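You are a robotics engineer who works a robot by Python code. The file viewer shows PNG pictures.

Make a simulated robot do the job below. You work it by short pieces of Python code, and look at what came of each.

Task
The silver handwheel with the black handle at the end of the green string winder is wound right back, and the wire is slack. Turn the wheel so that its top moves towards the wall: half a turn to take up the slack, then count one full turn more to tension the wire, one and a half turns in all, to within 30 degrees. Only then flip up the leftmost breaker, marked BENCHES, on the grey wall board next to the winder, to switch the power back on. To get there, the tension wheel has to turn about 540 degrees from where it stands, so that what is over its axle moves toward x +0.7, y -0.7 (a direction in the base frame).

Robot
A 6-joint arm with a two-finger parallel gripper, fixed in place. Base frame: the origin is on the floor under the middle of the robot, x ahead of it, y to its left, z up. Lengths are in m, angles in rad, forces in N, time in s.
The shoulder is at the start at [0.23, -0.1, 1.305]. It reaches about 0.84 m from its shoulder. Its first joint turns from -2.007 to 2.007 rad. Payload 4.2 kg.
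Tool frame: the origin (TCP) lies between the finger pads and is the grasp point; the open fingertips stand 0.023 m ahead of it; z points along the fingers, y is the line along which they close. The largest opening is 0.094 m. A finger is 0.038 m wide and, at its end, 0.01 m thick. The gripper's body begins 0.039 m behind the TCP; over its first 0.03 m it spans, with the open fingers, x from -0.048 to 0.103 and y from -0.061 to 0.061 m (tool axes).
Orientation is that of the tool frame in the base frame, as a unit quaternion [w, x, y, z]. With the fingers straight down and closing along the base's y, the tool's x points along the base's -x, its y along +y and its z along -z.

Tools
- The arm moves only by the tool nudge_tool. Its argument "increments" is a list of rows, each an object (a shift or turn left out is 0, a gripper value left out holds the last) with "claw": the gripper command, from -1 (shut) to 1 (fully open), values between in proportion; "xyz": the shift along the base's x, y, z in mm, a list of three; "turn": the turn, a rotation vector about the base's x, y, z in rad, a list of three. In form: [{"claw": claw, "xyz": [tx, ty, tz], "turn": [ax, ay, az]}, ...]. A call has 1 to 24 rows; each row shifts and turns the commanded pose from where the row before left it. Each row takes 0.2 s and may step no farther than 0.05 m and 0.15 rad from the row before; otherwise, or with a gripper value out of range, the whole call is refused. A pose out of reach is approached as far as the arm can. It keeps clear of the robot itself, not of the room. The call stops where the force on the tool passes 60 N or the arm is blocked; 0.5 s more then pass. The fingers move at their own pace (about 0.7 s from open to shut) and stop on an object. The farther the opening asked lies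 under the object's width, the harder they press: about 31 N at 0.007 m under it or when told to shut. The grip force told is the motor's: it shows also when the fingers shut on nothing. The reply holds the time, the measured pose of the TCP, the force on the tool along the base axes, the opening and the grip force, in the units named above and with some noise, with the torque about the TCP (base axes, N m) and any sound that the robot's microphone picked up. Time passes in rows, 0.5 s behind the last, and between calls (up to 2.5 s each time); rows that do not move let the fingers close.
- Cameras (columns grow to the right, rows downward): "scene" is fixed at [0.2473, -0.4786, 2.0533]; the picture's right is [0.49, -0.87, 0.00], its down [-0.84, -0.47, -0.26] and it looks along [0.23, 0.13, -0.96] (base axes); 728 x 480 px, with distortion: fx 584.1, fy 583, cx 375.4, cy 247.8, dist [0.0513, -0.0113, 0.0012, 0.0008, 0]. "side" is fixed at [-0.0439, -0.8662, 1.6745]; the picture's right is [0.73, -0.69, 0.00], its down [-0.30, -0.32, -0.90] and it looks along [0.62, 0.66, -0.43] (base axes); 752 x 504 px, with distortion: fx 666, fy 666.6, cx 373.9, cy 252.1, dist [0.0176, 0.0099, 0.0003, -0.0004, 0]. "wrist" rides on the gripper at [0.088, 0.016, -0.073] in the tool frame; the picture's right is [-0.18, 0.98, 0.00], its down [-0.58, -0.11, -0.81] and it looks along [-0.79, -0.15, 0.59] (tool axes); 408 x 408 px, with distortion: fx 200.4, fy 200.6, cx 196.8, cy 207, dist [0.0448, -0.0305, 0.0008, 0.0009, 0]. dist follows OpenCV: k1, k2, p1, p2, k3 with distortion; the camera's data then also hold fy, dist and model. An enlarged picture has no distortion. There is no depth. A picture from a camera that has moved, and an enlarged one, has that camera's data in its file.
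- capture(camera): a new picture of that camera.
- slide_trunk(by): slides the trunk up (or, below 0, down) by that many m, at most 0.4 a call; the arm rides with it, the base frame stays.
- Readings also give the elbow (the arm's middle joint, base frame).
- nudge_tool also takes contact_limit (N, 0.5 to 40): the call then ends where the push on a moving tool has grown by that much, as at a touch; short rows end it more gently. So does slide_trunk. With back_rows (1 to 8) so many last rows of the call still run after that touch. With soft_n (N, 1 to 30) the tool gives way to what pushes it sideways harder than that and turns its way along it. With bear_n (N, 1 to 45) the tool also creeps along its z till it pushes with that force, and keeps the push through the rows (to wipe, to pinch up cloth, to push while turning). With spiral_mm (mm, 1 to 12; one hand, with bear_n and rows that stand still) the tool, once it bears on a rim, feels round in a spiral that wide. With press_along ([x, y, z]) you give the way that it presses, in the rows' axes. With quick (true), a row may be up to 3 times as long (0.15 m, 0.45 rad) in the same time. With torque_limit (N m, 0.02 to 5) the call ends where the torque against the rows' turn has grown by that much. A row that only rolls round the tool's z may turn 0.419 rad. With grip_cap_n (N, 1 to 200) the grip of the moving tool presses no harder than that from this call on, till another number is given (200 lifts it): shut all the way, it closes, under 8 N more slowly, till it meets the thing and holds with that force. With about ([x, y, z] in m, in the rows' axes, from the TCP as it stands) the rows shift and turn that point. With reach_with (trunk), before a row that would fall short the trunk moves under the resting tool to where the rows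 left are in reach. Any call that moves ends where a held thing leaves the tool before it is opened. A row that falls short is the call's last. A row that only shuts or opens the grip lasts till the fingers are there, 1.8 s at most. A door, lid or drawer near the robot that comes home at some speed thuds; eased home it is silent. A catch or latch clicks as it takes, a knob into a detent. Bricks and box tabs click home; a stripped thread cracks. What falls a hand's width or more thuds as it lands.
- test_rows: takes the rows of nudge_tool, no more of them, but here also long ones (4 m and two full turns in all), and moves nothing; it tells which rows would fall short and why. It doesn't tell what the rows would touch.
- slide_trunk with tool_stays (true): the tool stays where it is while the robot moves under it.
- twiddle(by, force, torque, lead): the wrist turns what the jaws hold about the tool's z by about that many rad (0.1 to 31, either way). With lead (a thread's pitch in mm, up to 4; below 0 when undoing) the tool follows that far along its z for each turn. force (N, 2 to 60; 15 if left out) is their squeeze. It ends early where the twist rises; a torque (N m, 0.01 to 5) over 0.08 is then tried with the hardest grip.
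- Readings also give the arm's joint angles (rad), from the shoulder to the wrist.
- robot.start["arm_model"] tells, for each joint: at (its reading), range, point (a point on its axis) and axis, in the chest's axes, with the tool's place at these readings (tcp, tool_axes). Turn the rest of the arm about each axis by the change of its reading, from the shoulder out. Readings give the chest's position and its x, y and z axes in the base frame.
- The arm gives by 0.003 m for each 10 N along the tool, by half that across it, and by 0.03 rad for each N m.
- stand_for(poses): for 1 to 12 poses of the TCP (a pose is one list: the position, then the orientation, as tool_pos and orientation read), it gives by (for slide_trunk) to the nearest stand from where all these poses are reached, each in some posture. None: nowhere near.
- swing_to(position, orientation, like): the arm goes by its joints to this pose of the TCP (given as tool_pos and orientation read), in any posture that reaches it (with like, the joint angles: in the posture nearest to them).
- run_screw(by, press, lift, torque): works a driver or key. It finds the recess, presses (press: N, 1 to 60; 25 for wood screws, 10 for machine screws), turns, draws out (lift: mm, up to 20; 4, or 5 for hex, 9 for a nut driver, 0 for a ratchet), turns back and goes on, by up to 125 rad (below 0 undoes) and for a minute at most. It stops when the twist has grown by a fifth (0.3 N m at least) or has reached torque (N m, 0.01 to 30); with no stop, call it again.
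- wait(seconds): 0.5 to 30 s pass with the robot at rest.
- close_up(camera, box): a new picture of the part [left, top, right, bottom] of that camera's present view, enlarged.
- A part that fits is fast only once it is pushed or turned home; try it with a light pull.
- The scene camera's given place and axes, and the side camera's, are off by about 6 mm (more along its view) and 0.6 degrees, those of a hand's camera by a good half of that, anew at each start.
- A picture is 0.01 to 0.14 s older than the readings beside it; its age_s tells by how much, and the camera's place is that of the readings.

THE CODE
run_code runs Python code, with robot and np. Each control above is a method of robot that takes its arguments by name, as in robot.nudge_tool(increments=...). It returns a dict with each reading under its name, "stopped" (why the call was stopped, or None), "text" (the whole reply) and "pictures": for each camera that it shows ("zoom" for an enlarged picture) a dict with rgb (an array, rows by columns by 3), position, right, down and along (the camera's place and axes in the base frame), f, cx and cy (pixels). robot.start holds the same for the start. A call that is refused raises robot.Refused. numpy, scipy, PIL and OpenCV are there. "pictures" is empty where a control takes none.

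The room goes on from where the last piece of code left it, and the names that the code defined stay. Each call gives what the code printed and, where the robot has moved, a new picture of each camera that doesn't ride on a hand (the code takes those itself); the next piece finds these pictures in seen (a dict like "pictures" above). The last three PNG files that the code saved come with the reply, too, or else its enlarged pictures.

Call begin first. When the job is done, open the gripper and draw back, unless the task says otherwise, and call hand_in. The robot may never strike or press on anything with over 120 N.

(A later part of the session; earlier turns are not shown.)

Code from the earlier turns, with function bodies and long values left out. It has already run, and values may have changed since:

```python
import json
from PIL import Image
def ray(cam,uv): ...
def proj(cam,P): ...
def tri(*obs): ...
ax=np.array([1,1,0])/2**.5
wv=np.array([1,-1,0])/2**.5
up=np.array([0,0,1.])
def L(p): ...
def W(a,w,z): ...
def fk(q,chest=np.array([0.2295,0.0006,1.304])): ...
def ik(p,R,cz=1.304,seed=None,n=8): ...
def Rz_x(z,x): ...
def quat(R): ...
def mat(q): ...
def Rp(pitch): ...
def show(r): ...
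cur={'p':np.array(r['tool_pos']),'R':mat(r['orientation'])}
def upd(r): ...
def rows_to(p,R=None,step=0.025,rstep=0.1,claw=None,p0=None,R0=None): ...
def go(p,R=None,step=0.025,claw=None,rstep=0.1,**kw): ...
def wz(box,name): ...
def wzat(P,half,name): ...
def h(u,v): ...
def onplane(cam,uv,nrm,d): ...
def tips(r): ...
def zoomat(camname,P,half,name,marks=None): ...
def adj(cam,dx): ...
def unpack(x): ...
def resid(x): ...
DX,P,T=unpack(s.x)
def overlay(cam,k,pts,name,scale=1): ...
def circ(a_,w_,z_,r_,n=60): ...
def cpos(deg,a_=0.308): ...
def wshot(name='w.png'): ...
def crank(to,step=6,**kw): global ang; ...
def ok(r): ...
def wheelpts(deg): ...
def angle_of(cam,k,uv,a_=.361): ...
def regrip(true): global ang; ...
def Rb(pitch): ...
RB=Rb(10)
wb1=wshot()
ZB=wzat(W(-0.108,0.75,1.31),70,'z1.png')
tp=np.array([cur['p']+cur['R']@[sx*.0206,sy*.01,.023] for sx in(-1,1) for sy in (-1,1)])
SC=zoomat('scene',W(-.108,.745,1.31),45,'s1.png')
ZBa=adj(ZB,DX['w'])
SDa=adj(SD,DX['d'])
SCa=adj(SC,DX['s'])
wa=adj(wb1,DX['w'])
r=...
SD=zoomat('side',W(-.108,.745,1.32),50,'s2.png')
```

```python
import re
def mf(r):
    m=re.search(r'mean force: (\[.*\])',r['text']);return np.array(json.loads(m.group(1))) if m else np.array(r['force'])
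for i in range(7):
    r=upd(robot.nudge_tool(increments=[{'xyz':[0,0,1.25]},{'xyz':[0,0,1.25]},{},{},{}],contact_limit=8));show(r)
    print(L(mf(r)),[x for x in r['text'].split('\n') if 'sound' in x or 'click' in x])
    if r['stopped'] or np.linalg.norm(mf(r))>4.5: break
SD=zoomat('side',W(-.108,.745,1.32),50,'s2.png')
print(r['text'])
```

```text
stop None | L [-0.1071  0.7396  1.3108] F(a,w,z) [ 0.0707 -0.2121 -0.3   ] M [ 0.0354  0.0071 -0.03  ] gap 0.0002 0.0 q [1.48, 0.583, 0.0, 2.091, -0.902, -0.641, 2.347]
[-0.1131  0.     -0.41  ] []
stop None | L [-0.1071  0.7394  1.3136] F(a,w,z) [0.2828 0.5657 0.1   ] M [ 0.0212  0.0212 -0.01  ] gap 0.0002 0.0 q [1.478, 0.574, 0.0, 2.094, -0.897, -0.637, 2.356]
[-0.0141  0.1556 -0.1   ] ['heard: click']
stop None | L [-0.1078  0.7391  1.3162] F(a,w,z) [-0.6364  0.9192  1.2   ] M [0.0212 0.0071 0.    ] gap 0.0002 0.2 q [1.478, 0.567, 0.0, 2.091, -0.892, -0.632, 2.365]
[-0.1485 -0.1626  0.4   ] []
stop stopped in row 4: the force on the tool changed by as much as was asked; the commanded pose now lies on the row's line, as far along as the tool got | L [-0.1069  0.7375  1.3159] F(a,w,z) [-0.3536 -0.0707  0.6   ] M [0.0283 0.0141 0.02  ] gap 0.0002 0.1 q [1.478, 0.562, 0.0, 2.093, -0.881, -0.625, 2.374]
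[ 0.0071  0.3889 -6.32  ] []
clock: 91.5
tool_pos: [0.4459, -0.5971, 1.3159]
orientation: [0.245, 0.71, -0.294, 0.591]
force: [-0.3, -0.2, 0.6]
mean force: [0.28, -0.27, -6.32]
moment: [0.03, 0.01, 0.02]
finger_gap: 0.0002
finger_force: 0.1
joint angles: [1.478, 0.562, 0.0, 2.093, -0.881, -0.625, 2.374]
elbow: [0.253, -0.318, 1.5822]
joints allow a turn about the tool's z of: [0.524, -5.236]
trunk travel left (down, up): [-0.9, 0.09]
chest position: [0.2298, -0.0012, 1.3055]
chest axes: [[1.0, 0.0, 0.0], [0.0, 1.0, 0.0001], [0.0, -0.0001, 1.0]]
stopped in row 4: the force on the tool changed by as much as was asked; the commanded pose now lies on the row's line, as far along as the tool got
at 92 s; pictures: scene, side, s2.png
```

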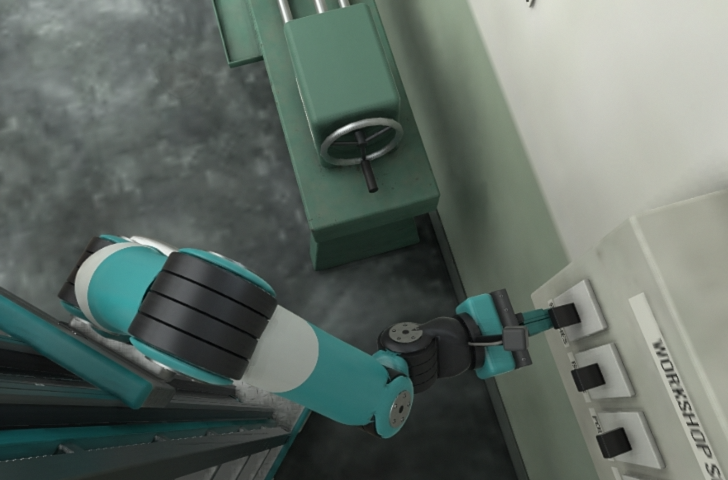

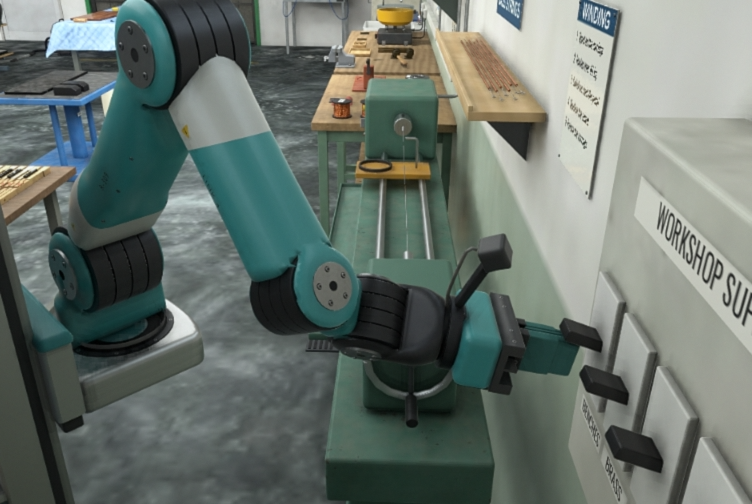

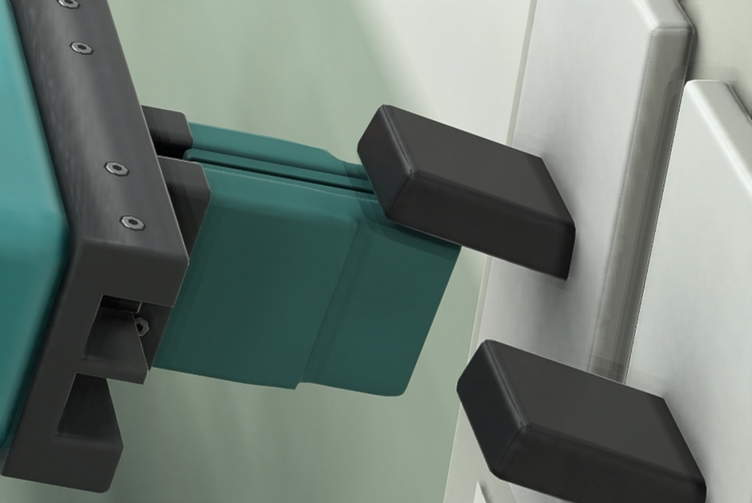

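```python
go(W(-0.107,0.730,1.303),RB,step=0.006)
go(W(-0.09,0.63,1.31),RB,step=0.015)
r=upd(robot.nudge_tool(increments=[{'claw':1},{},{},{}],grip_cap_n=200));show(r)
r=upd(robot.wait(seconds=5));show(r);print([x for x in r['text'].split('\n') if 'heard' in x])
z=robot.close_up(camera='side',box=[530,280,752,504])['pictures']['zoom'];Image.fromarray(z['rgb']).save('c.png')
Sc=zoomat('scene',W(.33,.62,1.0),50,'s1.png');overlay(Sc,'s',wheelpts(538),'s1.png')
```

```text
stop None | L [-0.1073  0.73    1.3056] F(a,w,z) [-0.1414 -0.1414  0.2   ] M [-0.0071 -0.0071  0.01  ] gap 0.0002 0.1 q [1.501, 0.592, 0.0, 2.124, -0.946, -0.653, 2.288]
stop None | L [-0.0879  0.6294  1.3092] F(a,w,z) [ 0.7778 -0.0707 -0.3   ] M [ 0.0212 -0.0354 -0.01  ] gap 0.0002 0.0 q [1.724, 0.524, 0.0, 2.485, -1.269, -0.59, 1.855]
stop None | L [-0.088   0.63    1.3087] F(a,w,z) [ 0.7778  0.3536 -0.2   ] M [-0.0212 -0.0071 -0.04  ] gap 0.0937 0.1 q [1.723, 0.525, 0.0, 2.482, -1.267, -0.59, 1.857]
stop None | L [-0.088   0.63    1.3088] F(a,w,z) [-0.1414  0.1414 -0.4   ] M [-0.0424  0.0424  0.    ] gap 0.0937 0.0 q [1.723, 0.525, 0.0, 2.482, -1.267, -0.59, 1.857]
[]
at 101 s; pictures: scene, side, c.png, s1.png
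```

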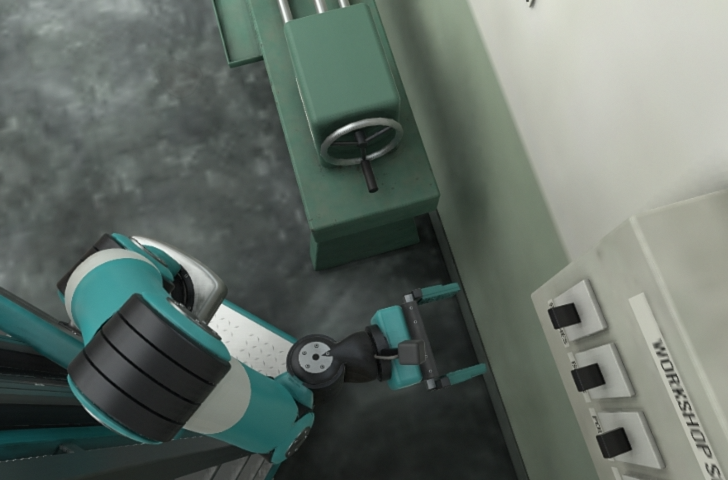

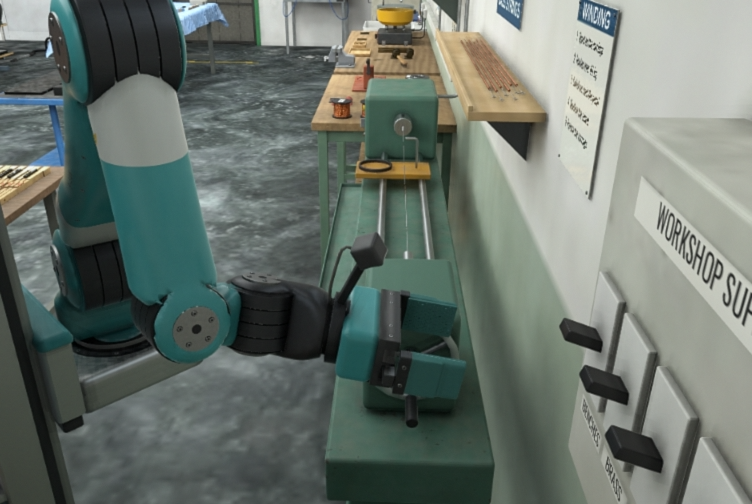

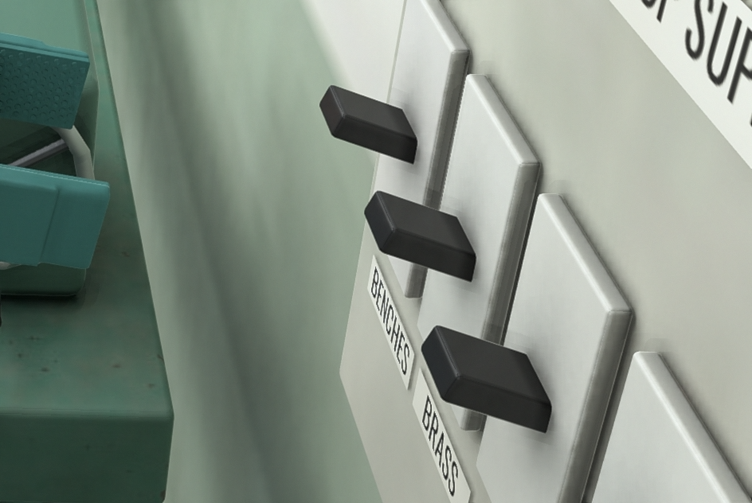

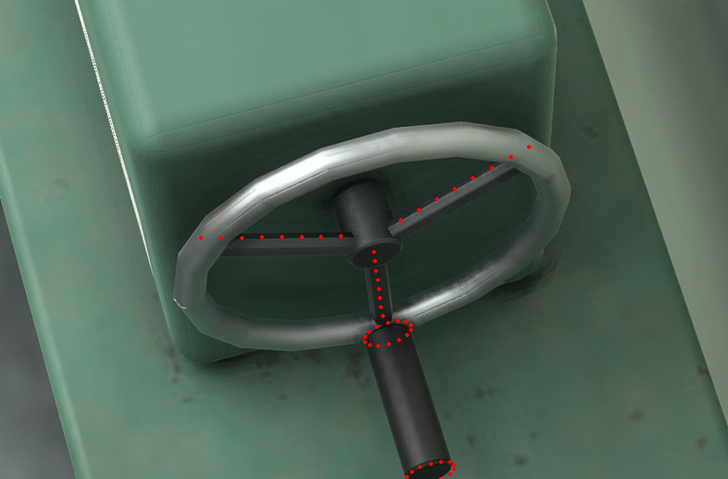

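```python
dv=(ax+wv)/2**.5
Rf=Rz_x(dv*np.cos(np.radians(30))-up*np.sin(np.radians(30)),up);Pf=W(0.08,0.58,1.35)
qc=np.array(cur['r']['joint angles']);e,qf=ik(Pf,Rf,1.304,seed=qc);print(e,qf)
path=[L(fk(qc+(qf-qc)*s_)[0]) for s_ in np.linspace(0,1,6)];print(np.array(path))
if e<1e-3 and max(p[1] for p in path)<0.66:
    r=upd(robot.swing_to(position=[float(x) for x in Pf],orientation=quat(Rf),like=[float(x) for x in qf]));show(r)
    r=upd(robot.wait(seconds=1))
```

```text
5.673465248414016e-09 [ 1.506   0.135   0.      2.4379 -1.0894  0.224   2.1018]
[[-0.0893  0.6295  1.3084]
 [-0.0488  0.6322  1.3224]
 [-0.0104  0.6277  1.333 ]
 [ 0.0246  0.6169  1.3407]
 [ 0.0549  0.6006  1.3461]
 [ 0.08    0.58    1.35  ]]
stop None | L [0.0804 0.5803 1.3502] F(a,w,z) [ 0.9192  0.3536 -0.6   ] M [ 0.0071 -0.0071 -0.02  ] gap 0.0937 0.1 q [1.508, 0.136, 0.0, 2.442, -1.089, 0.223, 2.098]
at 103 s; pictures: scene, side
```

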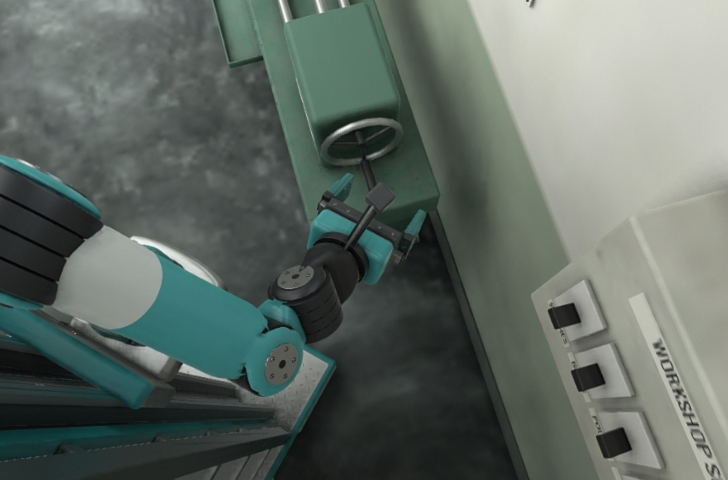

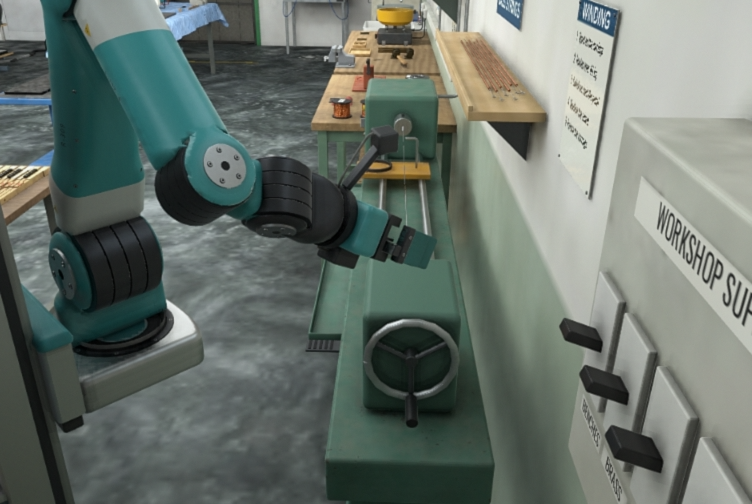

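Request:
hand_in()

```text
Handed in.
```

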